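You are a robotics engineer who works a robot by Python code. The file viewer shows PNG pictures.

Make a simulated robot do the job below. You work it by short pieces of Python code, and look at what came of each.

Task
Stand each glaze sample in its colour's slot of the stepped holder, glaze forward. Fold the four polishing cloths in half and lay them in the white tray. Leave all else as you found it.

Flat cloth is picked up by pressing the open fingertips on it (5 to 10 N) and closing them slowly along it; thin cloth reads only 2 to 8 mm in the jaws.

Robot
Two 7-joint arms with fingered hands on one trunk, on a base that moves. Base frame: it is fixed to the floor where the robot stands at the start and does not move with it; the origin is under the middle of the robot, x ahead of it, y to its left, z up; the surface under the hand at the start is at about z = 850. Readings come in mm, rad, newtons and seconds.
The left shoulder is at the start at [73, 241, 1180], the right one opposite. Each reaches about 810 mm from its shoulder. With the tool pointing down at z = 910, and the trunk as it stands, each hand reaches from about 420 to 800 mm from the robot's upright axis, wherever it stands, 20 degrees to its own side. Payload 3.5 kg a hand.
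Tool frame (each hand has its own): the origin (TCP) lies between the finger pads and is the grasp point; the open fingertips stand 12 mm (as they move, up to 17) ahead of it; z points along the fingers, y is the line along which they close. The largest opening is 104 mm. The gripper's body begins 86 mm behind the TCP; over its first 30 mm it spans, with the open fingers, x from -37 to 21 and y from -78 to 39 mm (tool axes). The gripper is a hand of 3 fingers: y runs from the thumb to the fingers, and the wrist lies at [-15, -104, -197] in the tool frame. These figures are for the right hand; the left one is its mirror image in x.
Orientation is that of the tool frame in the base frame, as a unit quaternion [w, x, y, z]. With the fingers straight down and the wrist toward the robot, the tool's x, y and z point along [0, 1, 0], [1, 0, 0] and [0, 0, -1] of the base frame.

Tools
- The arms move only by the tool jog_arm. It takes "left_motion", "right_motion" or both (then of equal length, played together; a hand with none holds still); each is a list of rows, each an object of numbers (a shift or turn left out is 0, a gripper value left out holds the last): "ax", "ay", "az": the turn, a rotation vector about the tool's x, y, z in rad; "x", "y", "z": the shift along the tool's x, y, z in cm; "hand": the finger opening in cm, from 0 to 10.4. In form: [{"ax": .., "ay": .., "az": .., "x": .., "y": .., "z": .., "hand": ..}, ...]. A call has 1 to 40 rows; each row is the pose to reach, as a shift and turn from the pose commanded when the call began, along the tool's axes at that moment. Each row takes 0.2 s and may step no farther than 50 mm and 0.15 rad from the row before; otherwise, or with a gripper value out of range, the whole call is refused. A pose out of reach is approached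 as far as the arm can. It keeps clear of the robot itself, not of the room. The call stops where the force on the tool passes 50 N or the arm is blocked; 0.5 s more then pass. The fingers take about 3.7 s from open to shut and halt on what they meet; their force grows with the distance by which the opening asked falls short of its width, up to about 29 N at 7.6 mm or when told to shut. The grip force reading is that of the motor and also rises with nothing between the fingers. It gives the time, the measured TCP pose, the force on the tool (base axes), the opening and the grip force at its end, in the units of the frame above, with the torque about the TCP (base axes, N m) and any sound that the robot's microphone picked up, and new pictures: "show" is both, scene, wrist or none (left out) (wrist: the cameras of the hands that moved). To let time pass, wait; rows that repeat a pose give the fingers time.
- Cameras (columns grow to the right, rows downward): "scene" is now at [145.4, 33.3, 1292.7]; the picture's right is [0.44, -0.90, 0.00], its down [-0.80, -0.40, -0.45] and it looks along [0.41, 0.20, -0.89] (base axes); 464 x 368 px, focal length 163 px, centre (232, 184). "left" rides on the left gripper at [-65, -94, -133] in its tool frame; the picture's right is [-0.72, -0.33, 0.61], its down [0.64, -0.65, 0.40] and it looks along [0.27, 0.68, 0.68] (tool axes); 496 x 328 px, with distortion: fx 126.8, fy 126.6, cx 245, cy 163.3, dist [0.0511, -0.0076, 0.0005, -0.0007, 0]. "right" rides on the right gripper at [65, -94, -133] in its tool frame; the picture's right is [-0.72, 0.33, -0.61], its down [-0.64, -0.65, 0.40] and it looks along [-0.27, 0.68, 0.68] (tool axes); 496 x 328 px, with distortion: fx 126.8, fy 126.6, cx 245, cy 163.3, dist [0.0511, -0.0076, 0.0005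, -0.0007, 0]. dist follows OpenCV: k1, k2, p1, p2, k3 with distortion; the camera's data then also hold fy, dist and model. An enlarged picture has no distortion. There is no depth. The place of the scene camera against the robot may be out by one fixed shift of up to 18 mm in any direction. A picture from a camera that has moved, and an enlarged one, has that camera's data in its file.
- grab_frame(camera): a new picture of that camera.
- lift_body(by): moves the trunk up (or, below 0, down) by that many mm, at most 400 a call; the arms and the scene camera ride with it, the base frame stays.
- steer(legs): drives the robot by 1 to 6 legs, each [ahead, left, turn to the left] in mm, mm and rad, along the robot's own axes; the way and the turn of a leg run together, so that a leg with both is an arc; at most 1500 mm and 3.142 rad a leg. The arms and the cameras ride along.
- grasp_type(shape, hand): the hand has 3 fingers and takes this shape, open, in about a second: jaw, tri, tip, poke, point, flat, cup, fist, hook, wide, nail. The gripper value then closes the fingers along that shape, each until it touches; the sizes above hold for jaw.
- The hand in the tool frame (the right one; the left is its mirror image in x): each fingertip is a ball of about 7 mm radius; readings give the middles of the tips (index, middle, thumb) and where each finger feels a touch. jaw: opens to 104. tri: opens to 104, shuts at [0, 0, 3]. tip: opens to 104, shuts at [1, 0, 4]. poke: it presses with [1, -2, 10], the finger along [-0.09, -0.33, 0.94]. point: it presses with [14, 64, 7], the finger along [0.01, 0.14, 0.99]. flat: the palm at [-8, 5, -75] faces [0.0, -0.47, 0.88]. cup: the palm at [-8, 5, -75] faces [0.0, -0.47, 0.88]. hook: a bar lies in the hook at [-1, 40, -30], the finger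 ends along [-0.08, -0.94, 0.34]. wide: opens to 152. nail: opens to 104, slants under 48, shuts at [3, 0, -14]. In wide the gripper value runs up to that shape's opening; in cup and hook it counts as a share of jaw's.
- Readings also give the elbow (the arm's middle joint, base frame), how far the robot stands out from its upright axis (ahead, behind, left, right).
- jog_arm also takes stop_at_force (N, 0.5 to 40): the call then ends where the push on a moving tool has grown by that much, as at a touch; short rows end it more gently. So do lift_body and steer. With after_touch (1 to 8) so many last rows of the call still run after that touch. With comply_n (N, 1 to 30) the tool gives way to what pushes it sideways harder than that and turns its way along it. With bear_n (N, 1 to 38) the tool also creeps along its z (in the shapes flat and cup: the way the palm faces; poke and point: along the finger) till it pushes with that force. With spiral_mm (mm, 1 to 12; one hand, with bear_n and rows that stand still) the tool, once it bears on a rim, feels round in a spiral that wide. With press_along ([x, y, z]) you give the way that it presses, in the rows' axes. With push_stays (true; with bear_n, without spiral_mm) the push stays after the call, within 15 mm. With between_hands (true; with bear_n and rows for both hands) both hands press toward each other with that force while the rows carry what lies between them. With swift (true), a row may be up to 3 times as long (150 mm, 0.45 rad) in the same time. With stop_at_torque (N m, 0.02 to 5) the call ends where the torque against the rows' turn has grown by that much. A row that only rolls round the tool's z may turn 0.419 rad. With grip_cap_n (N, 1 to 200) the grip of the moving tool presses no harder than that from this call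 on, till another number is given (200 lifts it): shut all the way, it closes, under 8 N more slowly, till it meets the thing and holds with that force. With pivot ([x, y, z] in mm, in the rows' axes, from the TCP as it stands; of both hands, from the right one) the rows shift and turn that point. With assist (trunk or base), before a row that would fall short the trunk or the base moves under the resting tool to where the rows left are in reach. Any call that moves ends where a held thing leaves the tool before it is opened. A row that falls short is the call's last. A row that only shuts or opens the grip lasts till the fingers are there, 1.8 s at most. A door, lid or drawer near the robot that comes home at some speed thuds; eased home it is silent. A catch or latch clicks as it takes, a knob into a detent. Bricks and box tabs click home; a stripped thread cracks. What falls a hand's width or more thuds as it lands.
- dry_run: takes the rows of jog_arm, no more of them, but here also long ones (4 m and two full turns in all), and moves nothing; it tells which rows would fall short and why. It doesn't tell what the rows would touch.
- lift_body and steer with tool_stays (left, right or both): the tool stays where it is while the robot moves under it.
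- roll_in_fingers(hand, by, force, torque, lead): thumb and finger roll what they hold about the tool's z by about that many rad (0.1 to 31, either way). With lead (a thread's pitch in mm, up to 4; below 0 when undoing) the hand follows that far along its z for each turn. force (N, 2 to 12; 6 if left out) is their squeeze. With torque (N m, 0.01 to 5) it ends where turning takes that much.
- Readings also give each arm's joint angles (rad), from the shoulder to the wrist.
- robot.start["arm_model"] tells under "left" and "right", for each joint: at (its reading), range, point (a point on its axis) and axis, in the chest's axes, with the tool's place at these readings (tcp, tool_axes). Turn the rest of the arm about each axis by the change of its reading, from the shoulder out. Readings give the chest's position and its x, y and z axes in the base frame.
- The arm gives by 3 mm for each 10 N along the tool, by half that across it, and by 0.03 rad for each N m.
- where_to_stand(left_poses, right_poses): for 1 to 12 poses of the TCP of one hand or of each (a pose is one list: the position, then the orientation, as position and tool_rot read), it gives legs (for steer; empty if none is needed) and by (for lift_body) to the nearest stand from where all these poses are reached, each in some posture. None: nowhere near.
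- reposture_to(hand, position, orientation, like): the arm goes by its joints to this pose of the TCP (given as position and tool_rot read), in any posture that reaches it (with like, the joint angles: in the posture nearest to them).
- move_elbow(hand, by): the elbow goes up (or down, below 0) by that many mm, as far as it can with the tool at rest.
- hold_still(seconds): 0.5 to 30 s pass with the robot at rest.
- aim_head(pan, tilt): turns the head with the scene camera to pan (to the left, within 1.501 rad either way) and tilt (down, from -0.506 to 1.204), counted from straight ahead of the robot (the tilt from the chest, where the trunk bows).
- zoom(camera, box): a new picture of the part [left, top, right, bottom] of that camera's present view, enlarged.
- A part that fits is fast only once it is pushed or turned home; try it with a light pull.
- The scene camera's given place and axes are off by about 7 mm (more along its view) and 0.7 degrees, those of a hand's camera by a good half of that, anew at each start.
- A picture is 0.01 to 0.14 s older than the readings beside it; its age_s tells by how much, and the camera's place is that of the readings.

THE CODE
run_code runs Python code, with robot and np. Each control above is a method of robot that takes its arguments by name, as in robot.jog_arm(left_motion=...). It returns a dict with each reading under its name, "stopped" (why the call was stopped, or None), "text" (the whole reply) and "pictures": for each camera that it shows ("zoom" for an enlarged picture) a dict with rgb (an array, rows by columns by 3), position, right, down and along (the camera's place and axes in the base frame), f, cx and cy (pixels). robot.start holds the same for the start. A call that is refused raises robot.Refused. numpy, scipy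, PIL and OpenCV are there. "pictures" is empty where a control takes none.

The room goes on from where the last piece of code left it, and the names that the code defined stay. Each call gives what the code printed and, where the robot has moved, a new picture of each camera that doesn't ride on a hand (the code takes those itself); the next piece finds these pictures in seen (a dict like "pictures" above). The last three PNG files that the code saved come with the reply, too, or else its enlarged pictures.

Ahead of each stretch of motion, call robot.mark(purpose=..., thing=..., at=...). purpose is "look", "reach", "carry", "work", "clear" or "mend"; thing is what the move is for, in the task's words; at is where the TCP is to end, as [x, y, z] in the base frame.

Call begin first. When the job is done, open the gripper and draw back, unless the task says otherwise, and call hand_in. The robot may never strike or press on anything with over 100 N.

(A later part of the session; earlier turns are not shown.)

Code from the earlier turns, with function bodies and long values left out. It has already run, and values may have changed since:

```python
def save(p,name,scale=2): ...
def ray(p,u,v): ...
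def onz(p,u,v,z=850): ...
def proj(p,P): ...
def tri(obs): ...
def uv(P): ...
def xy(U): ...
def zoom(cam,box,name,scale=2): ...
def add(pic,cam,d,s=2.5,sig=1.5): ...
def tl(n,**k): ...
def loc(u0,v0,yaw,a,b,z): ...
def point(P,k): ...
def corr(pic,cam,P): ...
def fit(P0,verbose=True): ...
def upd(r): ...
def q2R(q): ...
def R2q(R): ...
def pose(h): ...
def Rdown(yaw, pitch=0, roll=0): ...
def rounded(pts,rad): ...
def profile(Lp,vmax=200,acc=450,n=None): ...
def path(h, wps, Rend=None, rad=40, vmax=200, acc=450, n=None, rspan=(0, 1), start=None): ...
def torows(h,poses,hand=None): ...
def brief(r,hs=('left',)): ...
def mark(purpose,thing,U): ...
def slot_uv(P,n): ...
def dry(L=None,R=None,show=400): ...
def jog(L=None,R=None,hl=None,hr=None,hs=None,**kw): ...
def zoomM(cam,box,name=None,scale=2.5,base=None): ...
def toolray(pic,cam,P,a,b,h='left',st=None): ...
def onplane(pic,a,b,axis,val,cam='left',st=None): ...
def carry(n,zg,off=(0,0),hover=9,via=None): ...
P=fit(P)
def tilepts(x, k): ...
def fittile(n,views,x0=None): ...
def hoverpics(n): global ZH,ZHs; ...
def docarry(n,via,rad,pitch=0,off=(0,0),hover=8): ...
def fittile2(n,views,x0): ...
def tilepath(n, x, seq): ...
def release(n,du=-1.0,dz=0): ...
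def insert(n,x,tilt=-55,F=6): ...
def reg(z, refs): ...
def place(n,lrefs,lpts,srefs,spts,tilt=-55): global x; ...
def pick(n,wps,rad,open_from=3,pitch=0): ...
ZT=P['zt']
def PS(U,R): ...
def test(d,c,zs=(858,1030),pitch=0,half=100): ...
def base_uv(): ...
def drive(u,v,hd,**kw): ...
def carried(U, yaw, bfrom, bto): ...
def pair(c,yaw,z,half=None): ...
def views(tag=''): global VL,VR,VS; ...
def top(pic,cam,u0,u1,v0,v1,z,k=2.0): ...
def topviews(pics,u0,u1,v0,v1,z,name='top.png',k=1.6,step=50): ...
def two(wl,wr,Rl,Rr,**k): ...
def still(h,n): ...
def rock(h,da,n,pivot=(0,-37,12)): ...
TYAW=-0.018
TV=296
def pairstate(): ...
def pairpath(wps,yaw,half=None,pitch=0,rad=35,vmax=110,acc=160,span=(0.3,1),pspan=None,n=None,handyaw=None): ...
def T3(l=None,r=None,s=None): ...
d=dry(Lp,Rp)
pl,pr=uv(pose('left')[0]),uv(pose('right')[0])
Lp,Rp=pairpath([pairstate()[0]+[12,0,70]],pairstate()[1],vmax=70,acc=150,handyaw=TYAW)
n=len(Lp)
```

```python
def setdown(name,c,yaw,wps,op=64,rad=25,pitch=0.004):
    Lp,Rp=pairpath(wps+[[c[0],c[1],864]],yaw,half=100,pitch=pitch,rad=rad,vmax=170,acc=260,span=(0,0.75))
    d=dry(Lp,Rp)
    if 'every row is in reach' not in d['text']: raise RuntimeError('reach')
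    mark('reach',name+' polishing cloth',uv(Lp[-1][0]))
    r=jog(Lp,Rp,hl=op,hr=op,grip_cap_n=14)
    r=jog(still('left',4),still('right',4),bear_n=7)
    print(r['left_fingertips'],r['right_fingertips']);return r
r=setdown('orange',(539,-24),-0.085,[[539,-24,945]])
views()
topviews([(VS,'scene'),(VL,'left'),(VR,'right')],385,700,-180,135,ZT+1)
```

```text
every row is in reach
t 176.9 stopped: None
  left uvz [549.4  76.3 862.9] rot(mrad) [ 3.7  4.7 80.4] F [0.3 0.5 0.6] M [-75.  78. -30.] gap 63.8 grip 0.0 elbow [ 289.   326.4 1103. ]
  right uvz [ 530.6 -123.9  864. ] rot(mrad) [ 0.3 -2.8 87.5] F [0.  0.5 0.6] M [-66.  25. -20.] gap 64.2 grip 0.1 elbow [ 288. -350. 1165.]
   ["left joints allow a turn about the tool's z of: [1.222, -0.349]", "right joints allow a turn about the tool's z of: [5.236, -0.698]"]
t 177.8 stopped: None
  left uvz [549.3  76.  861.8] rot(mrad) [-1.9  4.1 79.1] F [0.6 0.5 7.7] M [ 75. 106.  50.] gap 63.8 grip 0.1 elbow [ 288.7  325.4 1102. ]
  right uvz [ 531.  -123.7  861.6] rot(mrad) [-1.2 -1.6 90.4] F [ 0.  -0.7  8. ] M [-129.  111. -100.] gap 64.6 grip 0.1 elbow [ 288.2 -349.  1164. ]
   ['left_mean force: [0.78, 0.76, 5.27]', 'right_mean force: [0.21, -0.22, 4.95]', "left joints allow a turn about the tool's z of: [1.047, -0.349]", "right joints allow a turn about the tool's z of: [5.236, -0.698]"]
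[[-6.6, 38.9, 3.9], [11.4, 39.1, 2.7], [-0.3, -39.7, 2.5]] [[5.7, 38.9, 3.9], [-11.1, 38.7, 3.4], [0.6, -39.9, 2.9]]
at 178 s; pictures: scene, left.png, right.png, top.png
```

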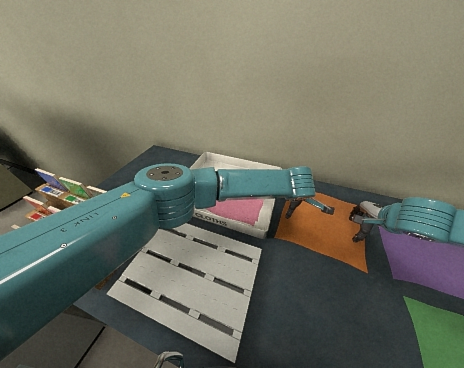

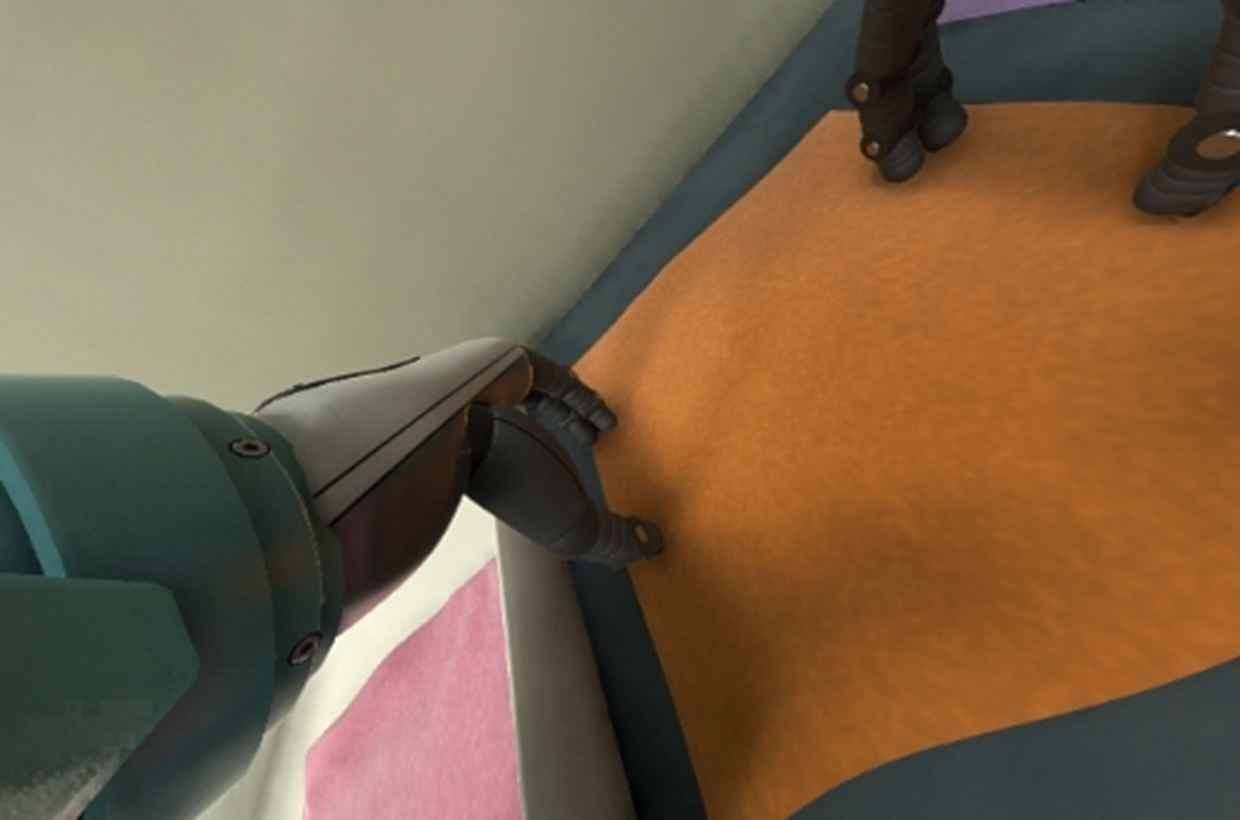

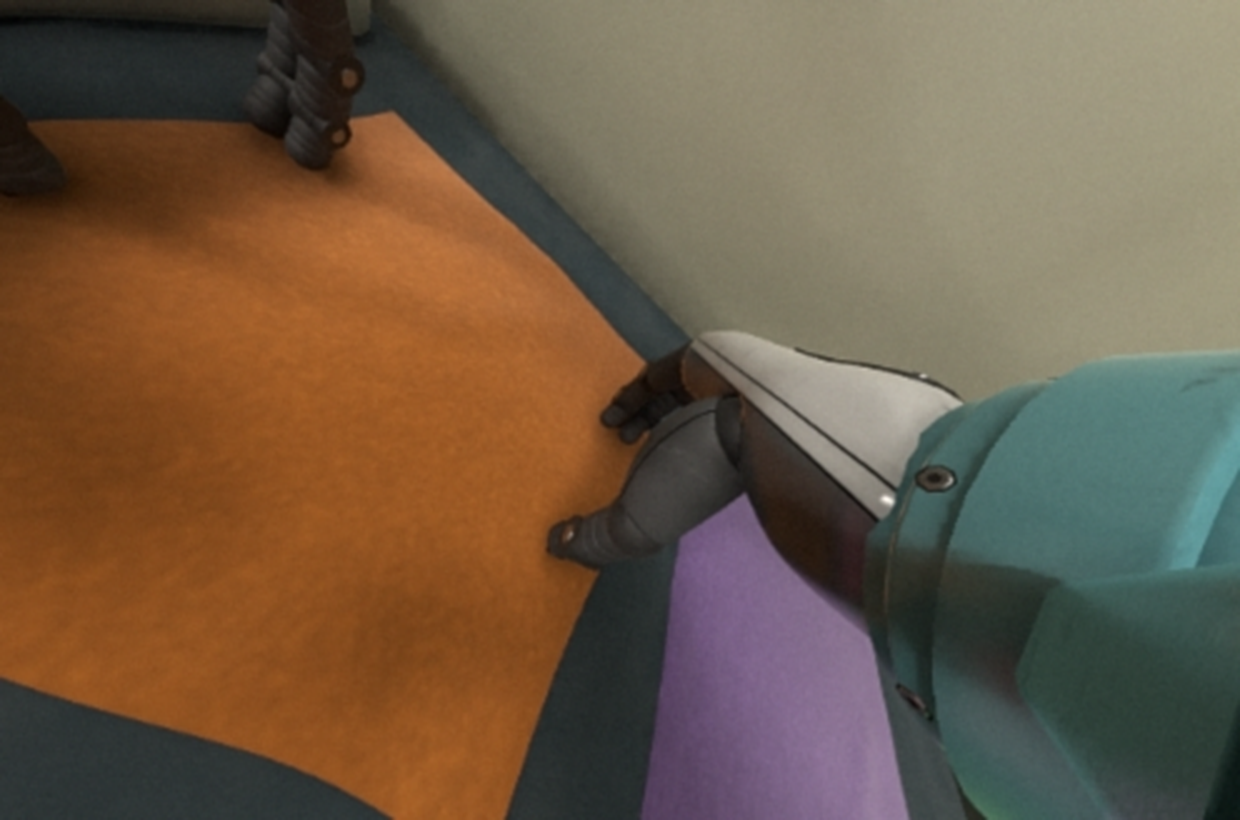

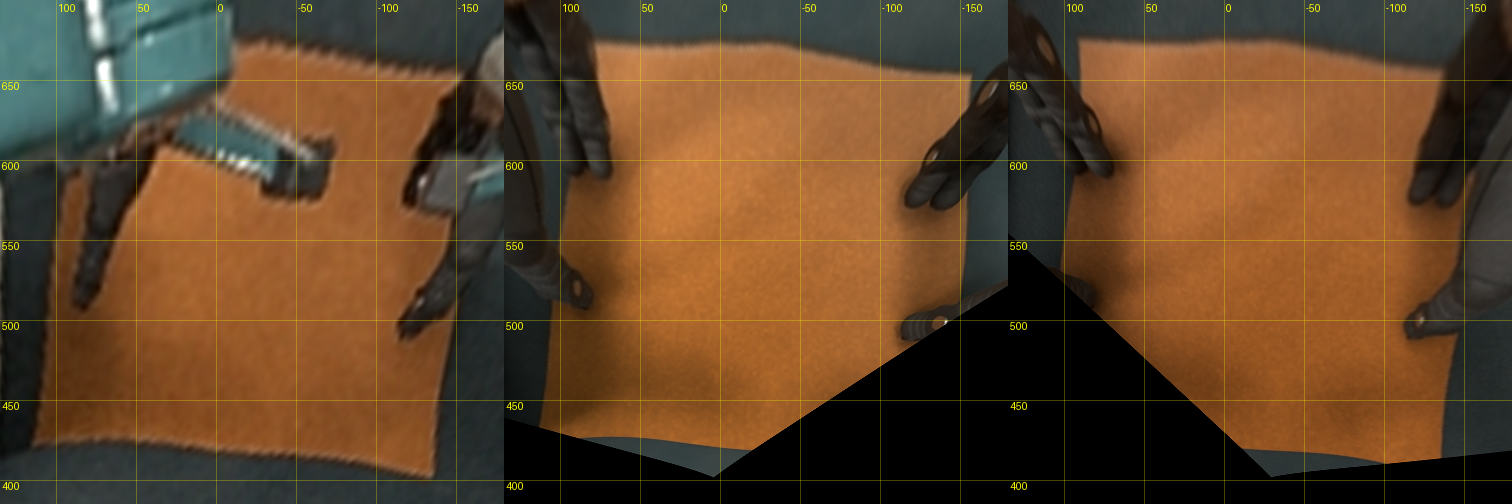

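```python
def pinch(name,box):
    mark('work',name+' polishing cloth',uv(pose('left')[0]))
    hs=[None,0,0,0]
    r=jog(still('left',4),still('right',4),hl=hs,hr=hs,bear_n=7)
    print(r['left_fingertips'],r['right_fingertips'])
    views();topviews([(VS,'scene'),(VL,'left'),(VR,'right')],*box,ZT+1)
    save(VL,'left.png',2.5);save(VR,'right.png',2.5);return r
r=pinch('orange',(385,700,-180,135))
```

```text
t 182.7 stopped: None
  left uvz [550.3  75.9 861. ] rot(mrad) [-7.2  0.6 80.4] F [ 2.8 -0.1  7.6] M [  4. -73.  30.] gap 23.9 grip 14.1 elbow [ 288.7  325.4 1101. ]
  right uvz [ 531.4 -123.   860.8] rot(mrad) [-5.6 -0.6 87.5] F [1.6 0.6 8.2] M [-70.  98. -40.] gap 4.9 grip 14.2 elbow [ 288.2 -349.  1163. ]
   ['left_mean force: [1.47, 0.56, 6.72]', 'right_mean force: [1.49, 0.73, 6.85]', "left joints allow a turn about the tool's z of: [1.047, -0.349]", "right joints allow a turn about the tool's z of: [5.236, -0.698]"]
[[-6.2, 13.1, 1.9], [9.6, 28.2, 2.8], [-1.5, -1.0, -2.4]] [[6.2, 6.8, 3.2], [-11.3, 2.5, 2.8], [1.5, -6.9, 1.2]]
at 183 s; pictures: scene, top.png, left.png, right.png
```

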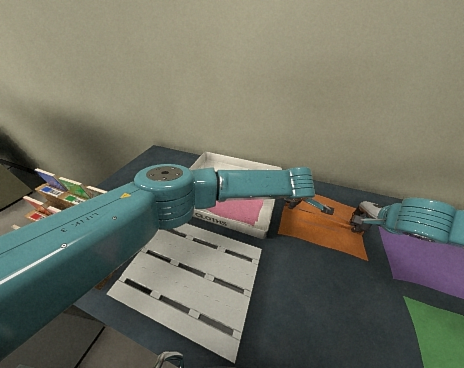

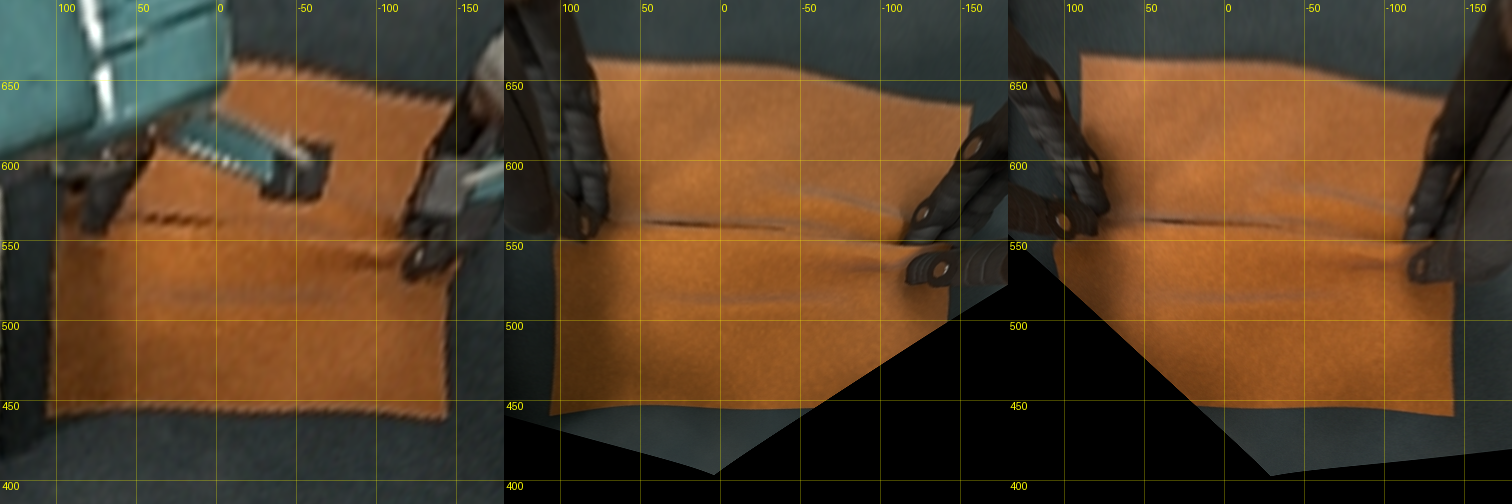

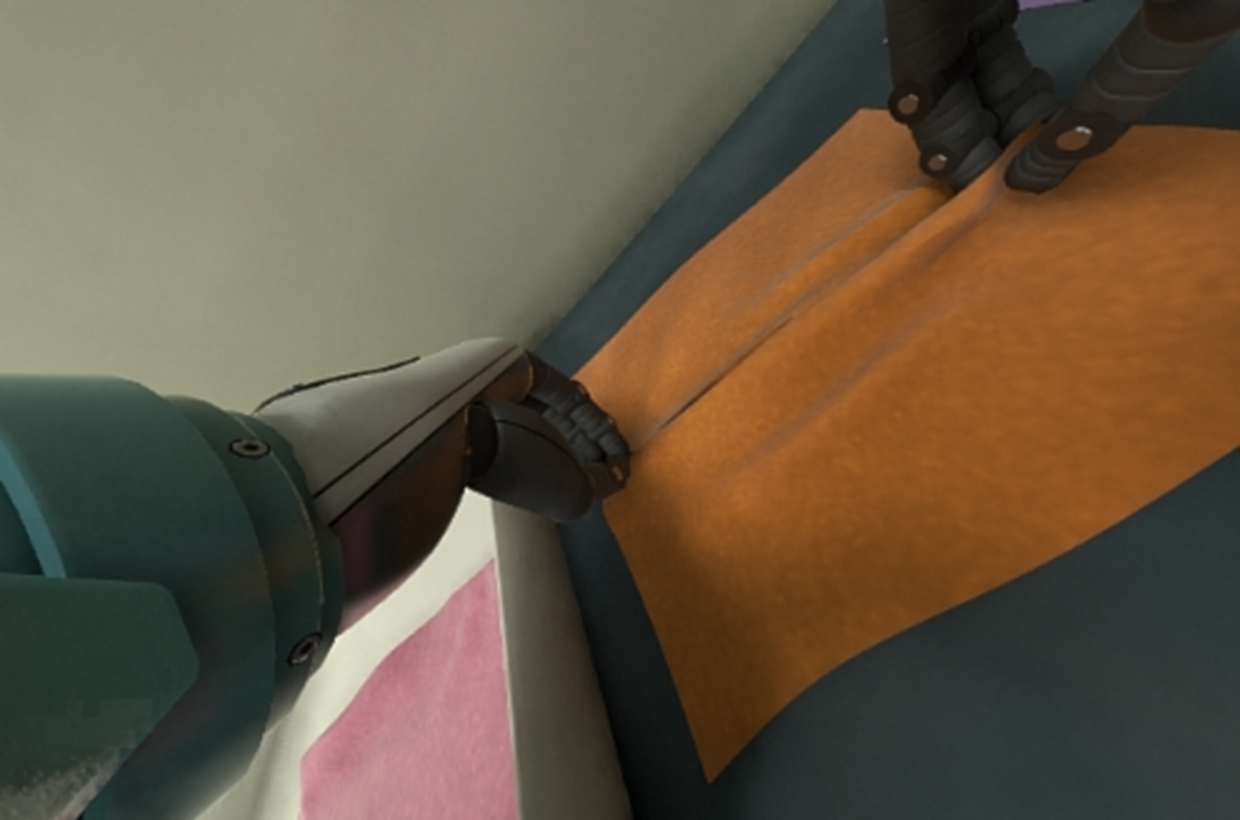

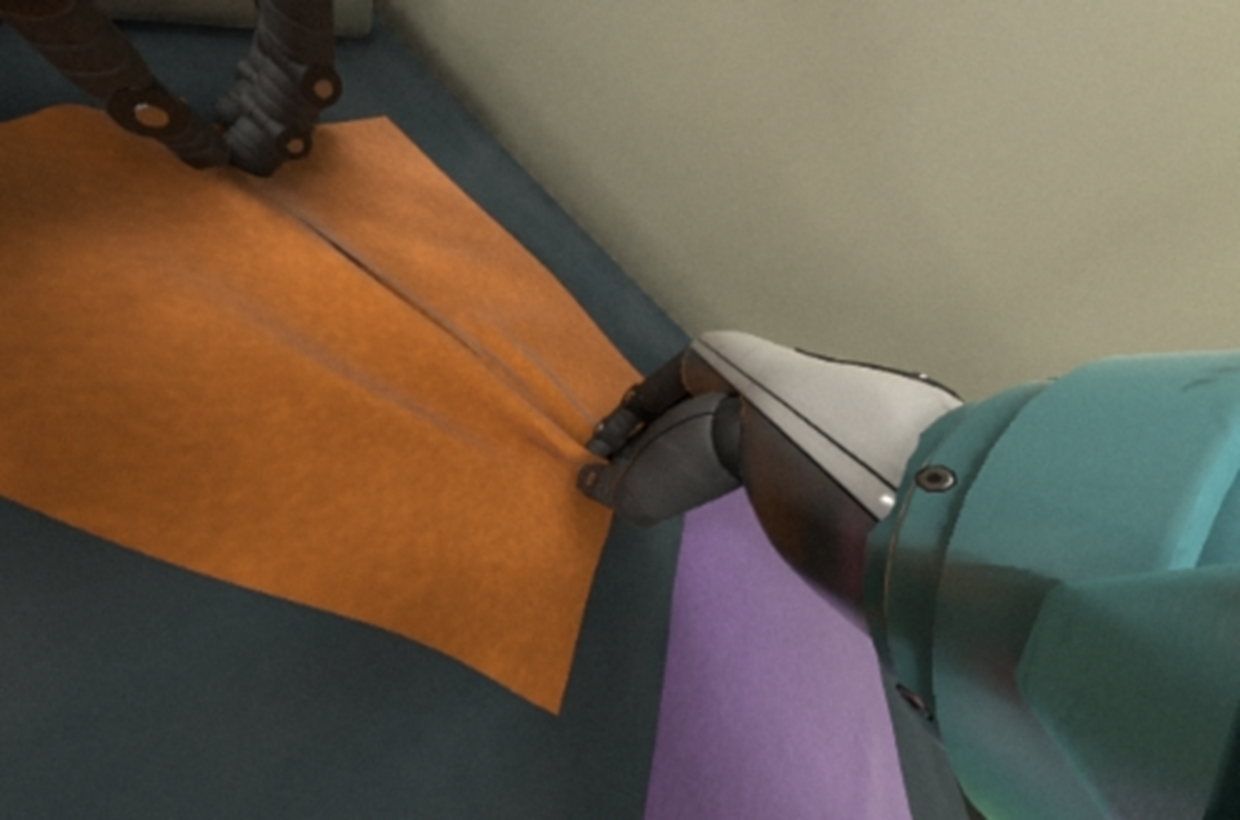

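```python
def liftstart(name,dz=45):
    c0,y0,h0,_=pairstate()
    Lp,Rp=pairpath([c0+[0,0,dz]],y0,vmax=50,acc=100)
    mark('work',name+' polishing cloth',uv(Lp[-1][0]))
    r=jog(Lp,Rp,grip_cap_n=16)
    print(r['left_fingertips'],r['right_fingertips']);views();return r
r=liftstart('orange')
```

```text
t 184.2 stopped: stopped in row 5 (left hand): the held thing left the tool; the commanded pose is now the measured one
  left uvz [549.   76.4 887.5] rot(mrad) [-0.3  2.8 90.4] F [ 0.6  0.4 -0.3] M [-55.  74. -40.] gap 6.8 grip 0.0 elbow [ 292.2  331.8 1114. ]
  right uvz [ 530.2 -123.8  888.1] rot(mrad) [ 0.3 -2.8 87.5] F [-0.1  0.8 -0.1] M [-111.  -37.  -50.] gap 1.9 grip 16.1 elbow [ 283. -354. 1172.]
   ["left joints allow a turn about the tool's z of: [1.222, -0.524]", "right joints allow a turn about the tool's z of: [5.236, -0.698]", 'stopped in row 5 (left hand): the held thing left the tool; the commanded pose is now the measured one']
[[-6.6, 9.9, 4.2], [11.1, 18.9, 3.9], [-0.1, -4.9, 3.0]] [[4.7, 4.7, 3.7], [-10.8, 2.2, 3.8], [-0.3, -7.2, 2.0]]
at 184 s; pictures: scene, scene.png, left.png, right.png
```

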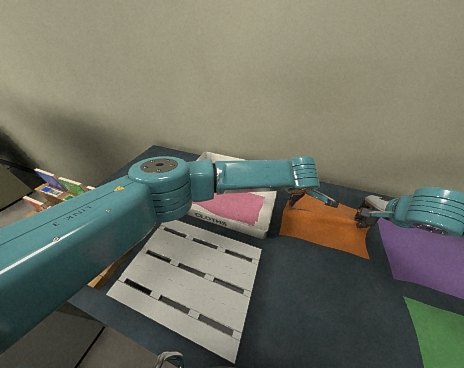

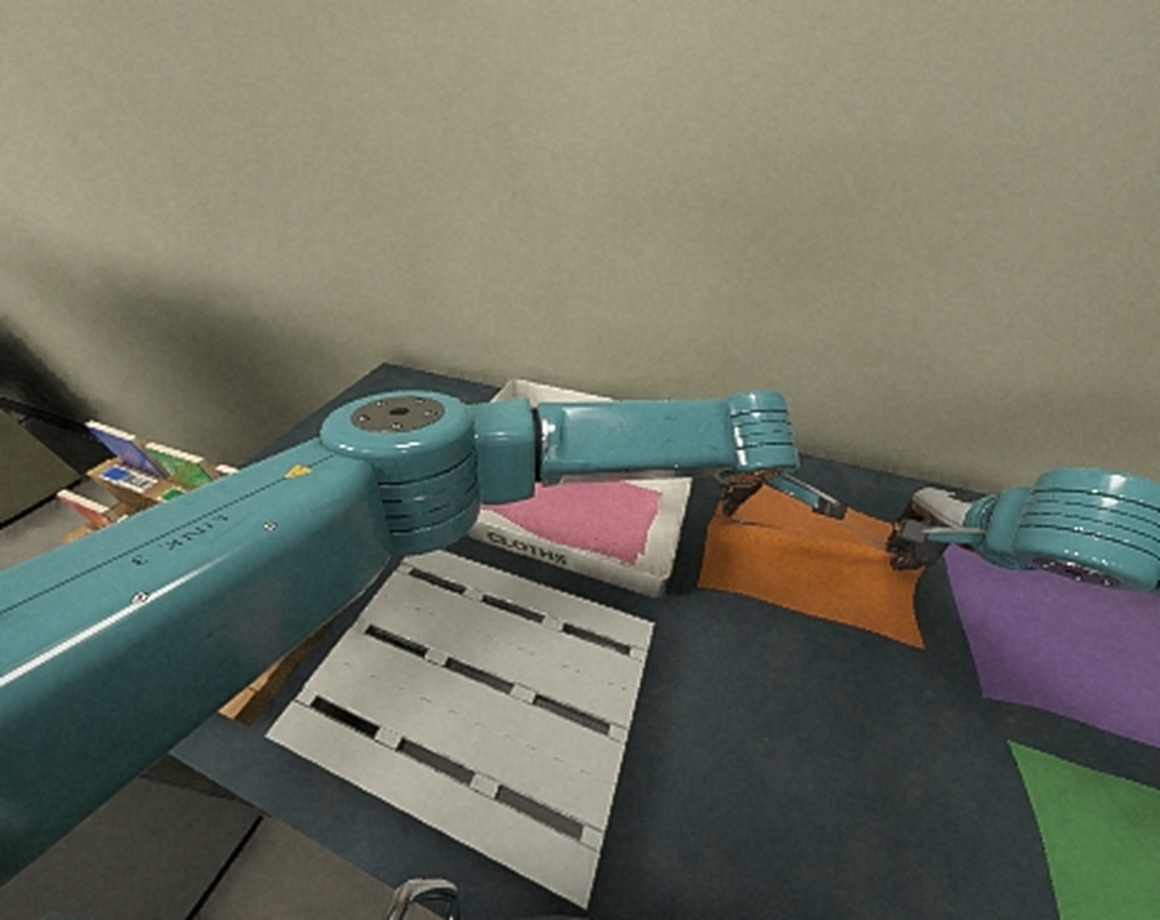

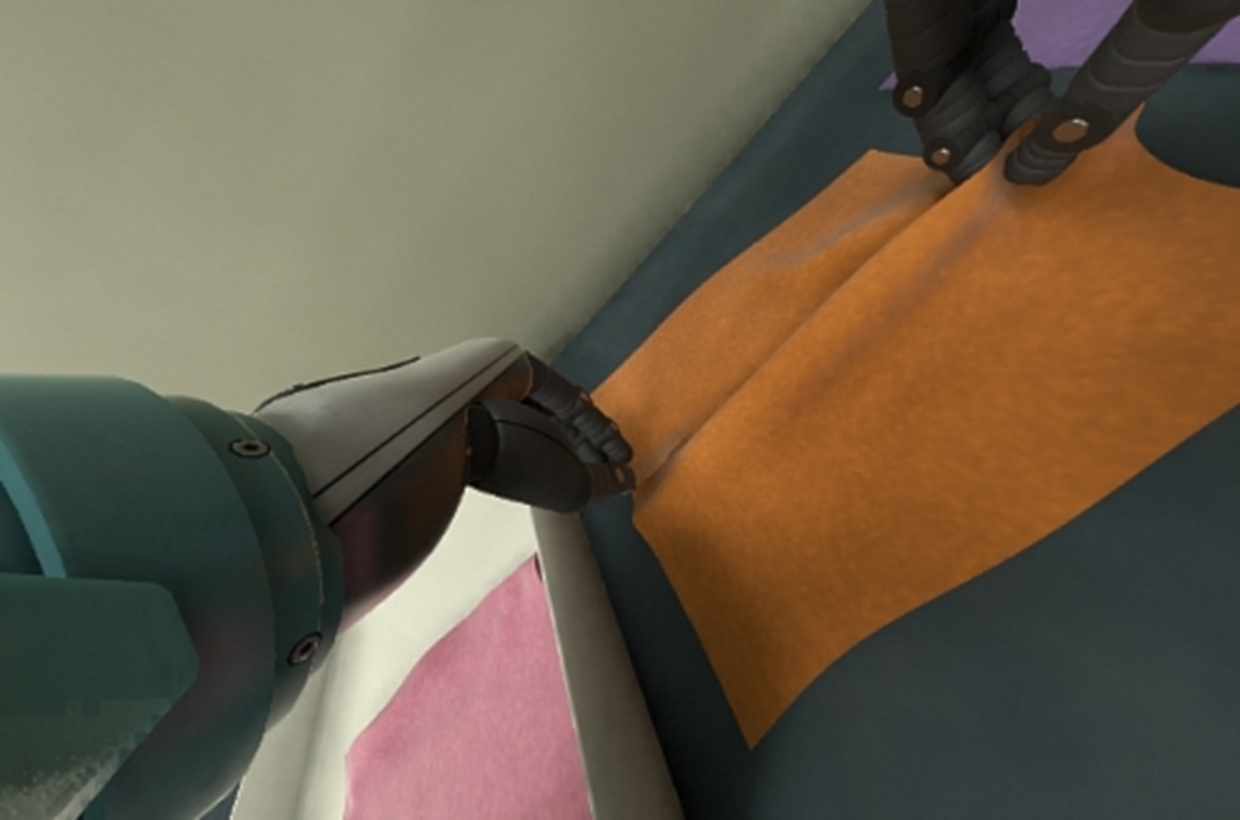

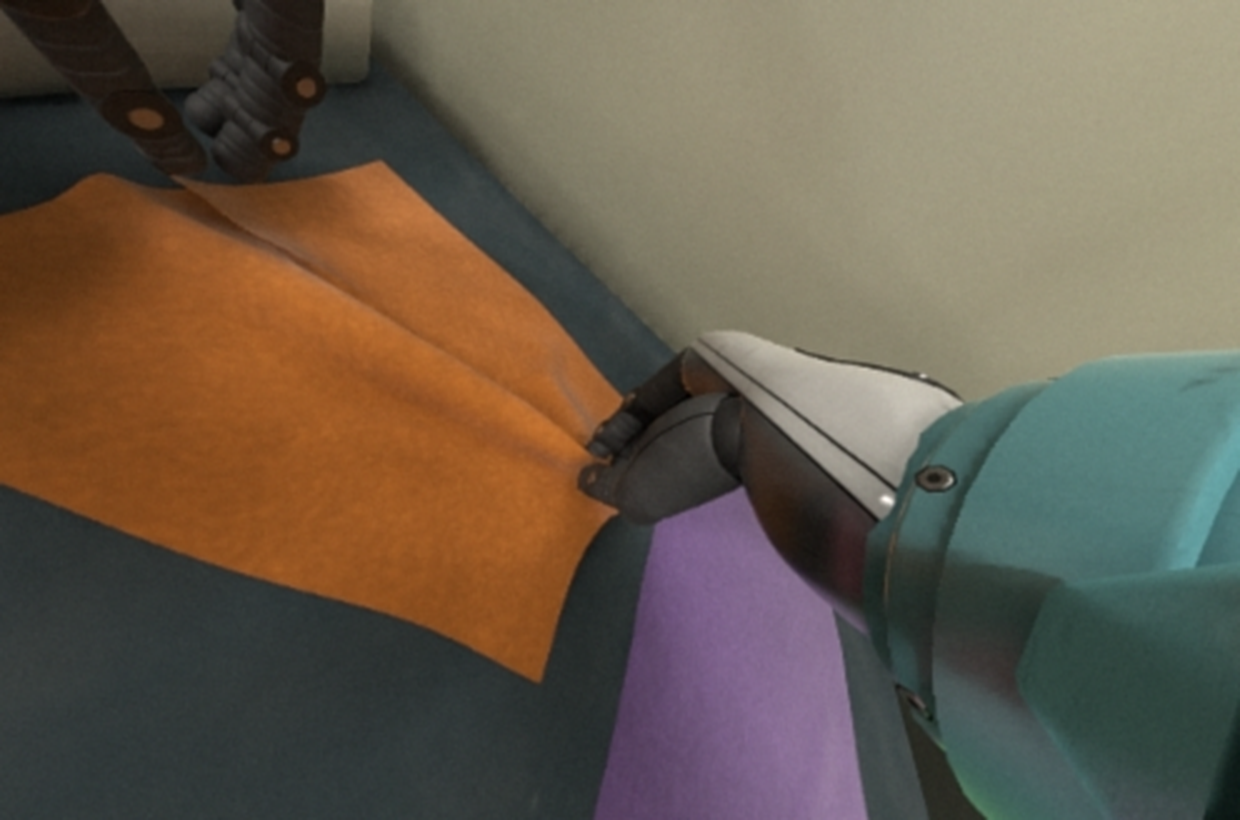

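```python
cl,cr,cs=corr(VL,'left',P),corr(VR,'right',P),corr(VS,'scene',P)
print('near-left',uv(onz(cl,751/2.5,750/2.5,ZT+1)),'far-left',uv(onz(cr,381/2.5,160/2.5,ZT+1)))
def repinch(h,name,U,yaw,op=70,n=10):
    p=uv(pose(h)[0]);Rl=Rdown(yaw,0.004);U=np.array([U[0],U[1],864.5]);ps=[]
    for f in np.linspace(0,1,n+1)[1:]:
        w=p+(U-p)*min(1,f*1.3);w[2]=max(p[2],875)+(U[2]-max(p[2],875))*f**3;ps.append((xy(w),Rl))
    mark('mend',name+' polishing cloth',U)
    k=lambda ps,hand:dict(L=ps,hl=hand) if h=='left' else dict(R=ps,hr=hand)
    jog(**k(ps,op),grip_cap_n=18)
    r=jog(**k(still(h,4),None),bear_n=7);print(r[h+'_fingertips'])
    mark('work',name+' polishing cloth',U)
    r=jog(**k(still(h,4),[None,0,0,0]),bear_n=7);print(r[h+'_fingertips'])
    return r
r=repinch('left','orange',(548,69),-0.085)
views();topviews([(VS,'scene'),(VL,'left'),(VR,'right')],385,700,-180,135,ZT+1)
save(VR,'right.png',2.5);Zb=zoomM('right',[15,15,150,100],'z2.png',base=VR)
```

```text
near-left [439.1 101.9 847.2] far-left [662.4  87.1 847.2]
t 186.7 stopped: None
  left uvz [548.3  69.5 864.2] rot(mrad) [ 2.5  3.1 90.4] F [ 1.2 -0.1  0.3] M [ 13. 192. -20.] gap 70.7 grip 0.1 elbow [ 288.6  320.3 1101. ]
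   ["left joints allow a turn about the tool's z of: [1.047, -0.349]"]
t 188.0 stopped: None
  left uvz [549.   69.4 861.8] rot(mrad) [-5.9  2.2 84.7] F [-1.   1.4  7.5] M [  75. -212.  100.] gap 70.7 grip 0.1 elbow [ 287.4  319.6 1099. ]
   ['left_mean force: [-0.06, 0.83, 5.01]', 'right_mean force: [-0.19, 0.45, 0.0]', "left joints allow a turn about the tool's z of: [1.047, -0.349]"]
[[-6.2, 42.1, 3.4], [11.2, 41.0, 3.5], [-0.5, -42.9, 2.6]]
t 193.3 stopped: None
  left uvz [549.2  68.7 860.6] rot(mrad) [-2.8 -0.3 84.7] F [1.7 0.2 6.1] M [ 25. -26. -40.] gap 22.8 grip 18.0 elbow [ 287.4  319.6 1098. ]
   ['left_mean force: [0.33, 1.12, 6.66]', 'right_mean force: [-0.15, 0.41, 0.01]', "left joints allow a turn about the tool's z of: [1.047, -0.349]"]
[[-6.2, 13.0, 1.8], [10.6, 25.2, 2.8], [-1.8, -0.1, -2.0]]
at 194 s; pictures: scene, top.png, right.png, z2.png
```

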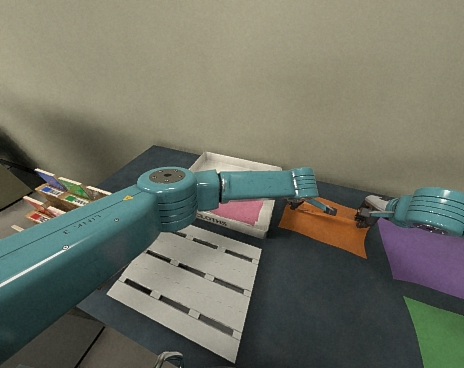

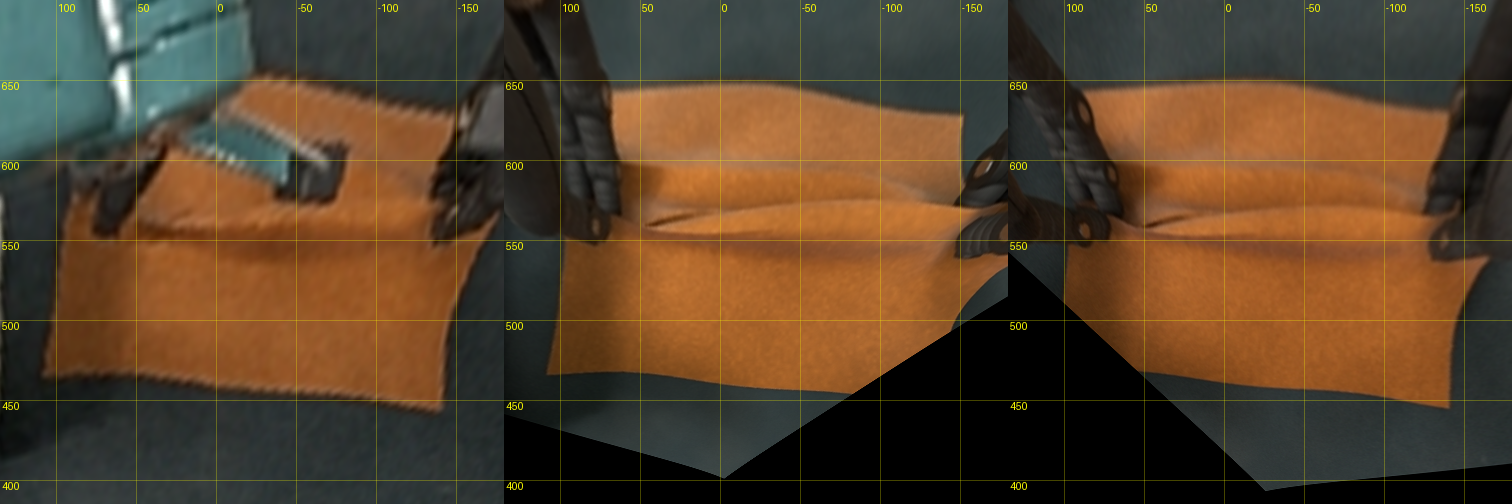

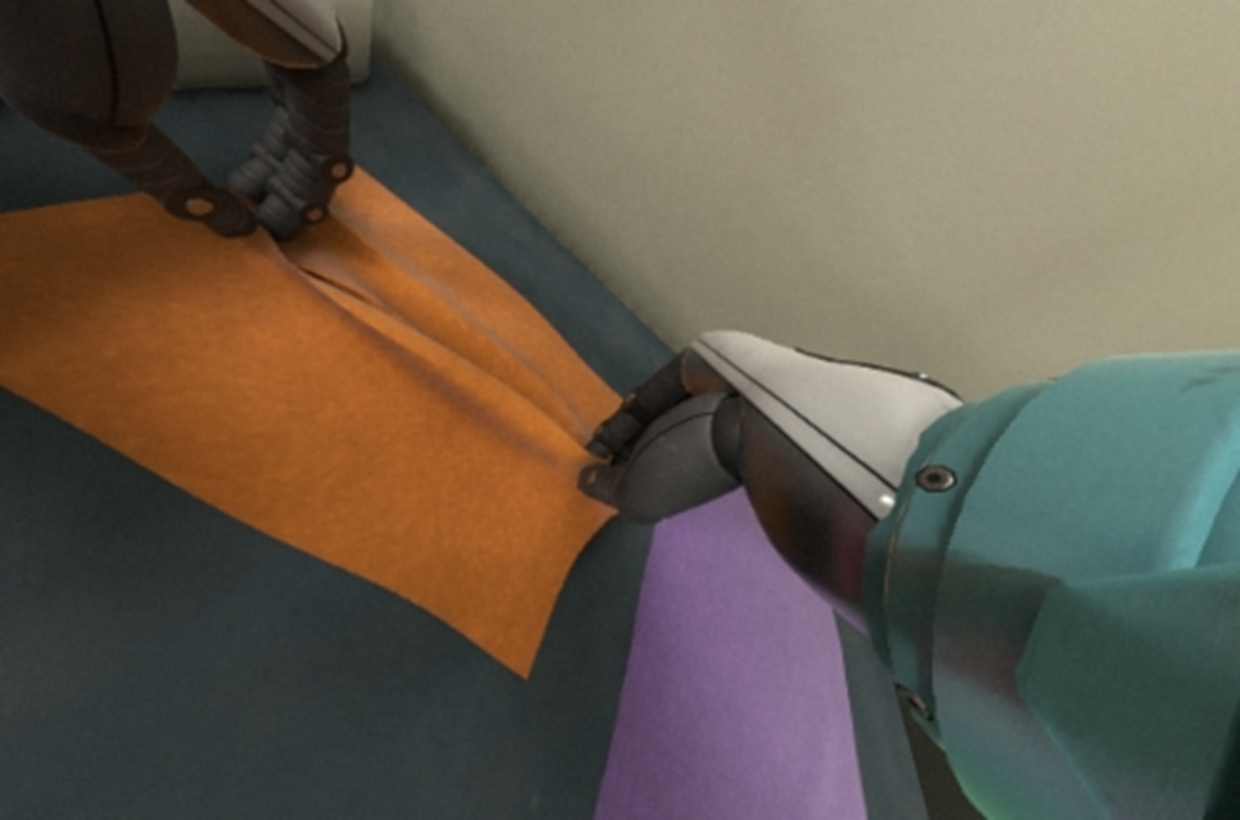

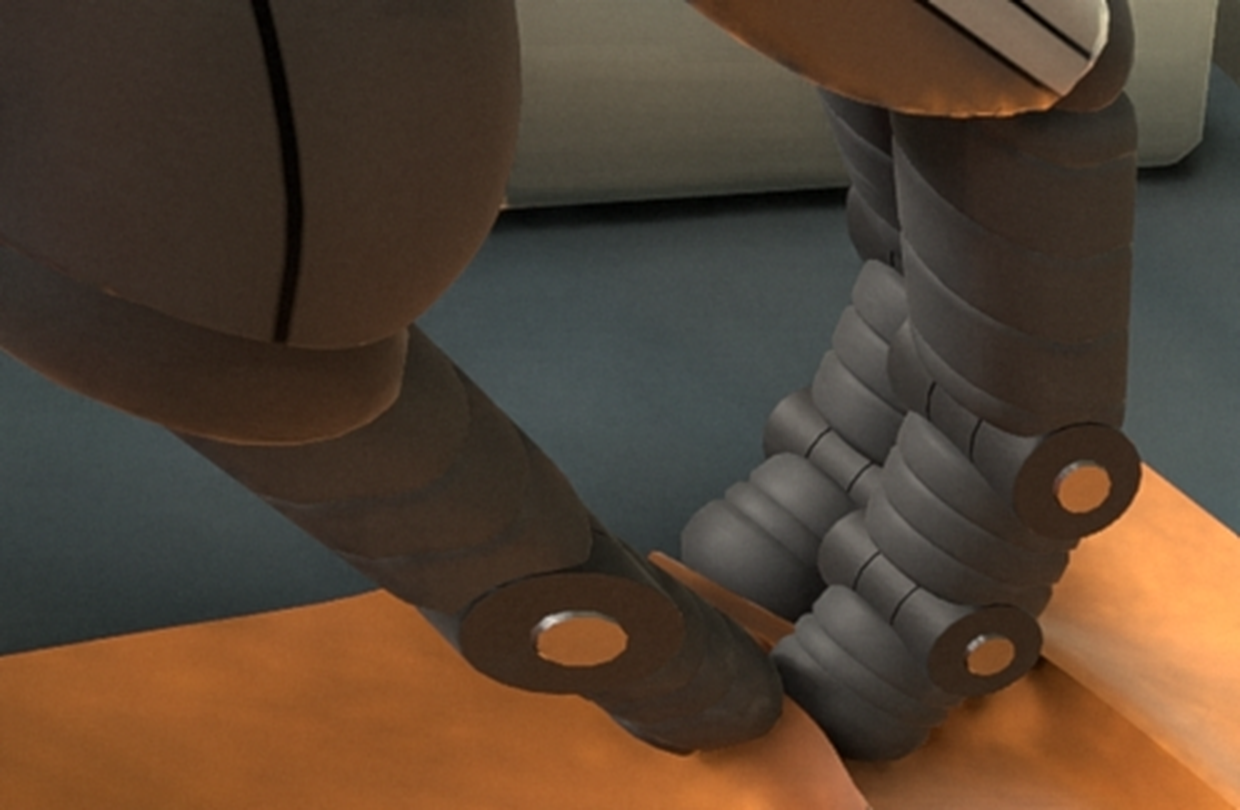

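```python
mark('work','orange polishing cloth',uv(pose('left')[0]))
r=jog(still('left',5),hl=0,bear_n=2);print(r['left_fingertips'])
Zb=zoomM('right',[60,45,160,120],'z2.png')
```

```text
t 195.4 stopped: None
  left uvz [548.8  69.4 861.9] rot(mrad) [ 2.8  0.3 84.7] F [1.1 0.3 3. ] M [14. 17. 30.] gap 12.9 grip 18.2 elbow [ 287.4  319.6 1099. ]
   ['left_mean force: [0.73, -0.01, 3.77]', 'right_mean force: [0.1, 0.32, 0.15]', "left joints allow a turn about the tool's z of: [1.047, -0.349]"]
[[-7.9, 12.8, 2.6], [11.1, 17.0, 1.7], [-0.1, 0.6, -0.6]]
at 195 s; pictures: scene, z2.png
```

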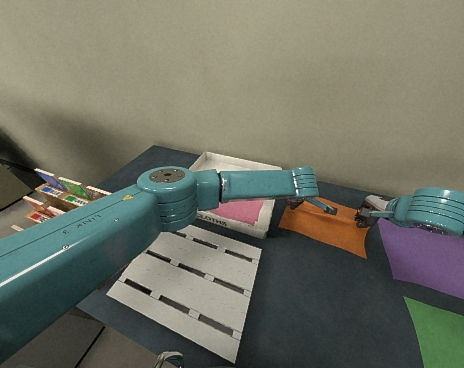

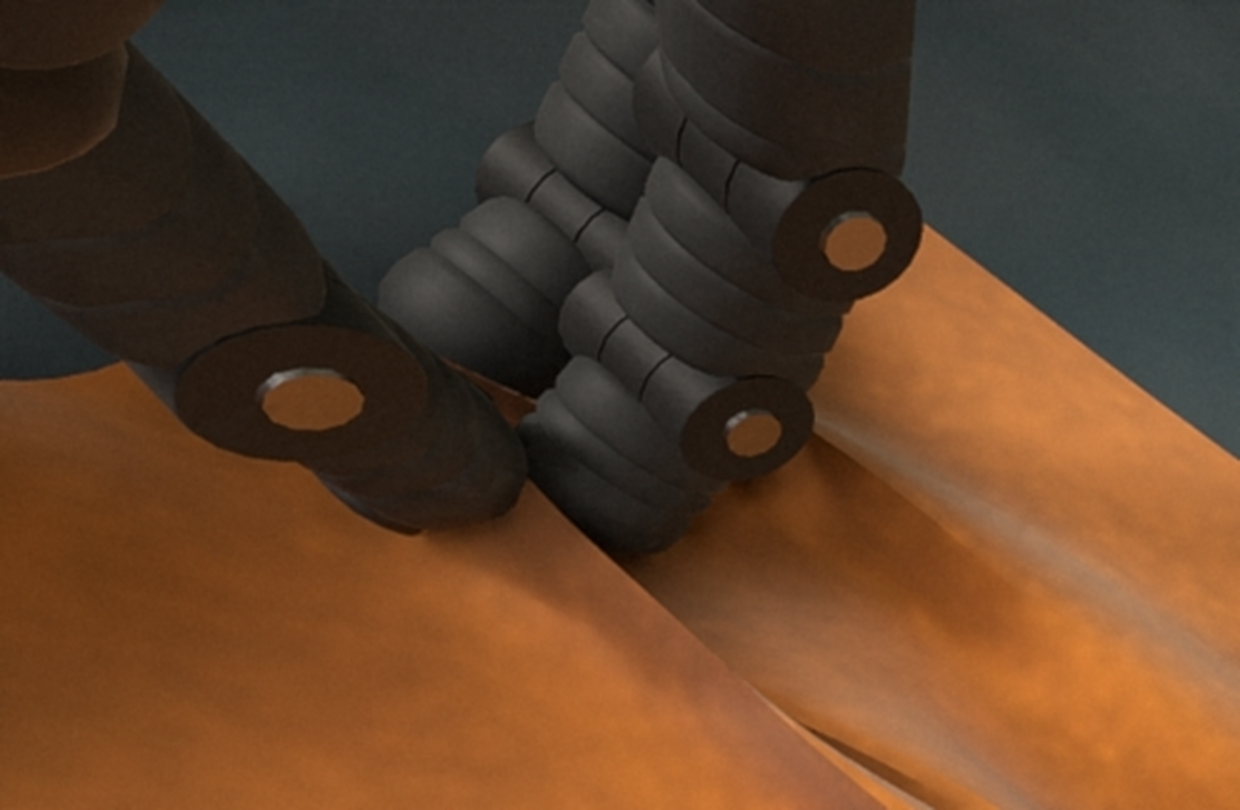

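```python
p,R=pose('left')
Lp=[(p+[0,0,z],R) for z in (1,2.5,5,9,15,22,27)]
mark('work','orange polishing cloth',uv(Lp[-1][0]))
r=jog(Lp);print(r['left_fingertips'])
views();Zb=zoomM('right',[15,15,150,100],'z2.png',base=VR)
```

```text
t 197.1 stopped: None
  left uvz [547.7  68.8 887.5] rot(mrad) [ 5.6  0.6 84.7] F [ 0.7 -0.5 -0.9] M [28. 35.  0.] gap 11.8 grip 17.9 elbow [ 290.5  324.  1111. ]
   ["left joints allow a turn about the tool's z of: [1.222, -0.349]"]
[[-7.3, 11.7, 2.8], [10.9, 16.2, 2.7], [1.3, 1.8, -0.7]]
at 197 s; pictures: scene, left.png, right.png, z2.png
```

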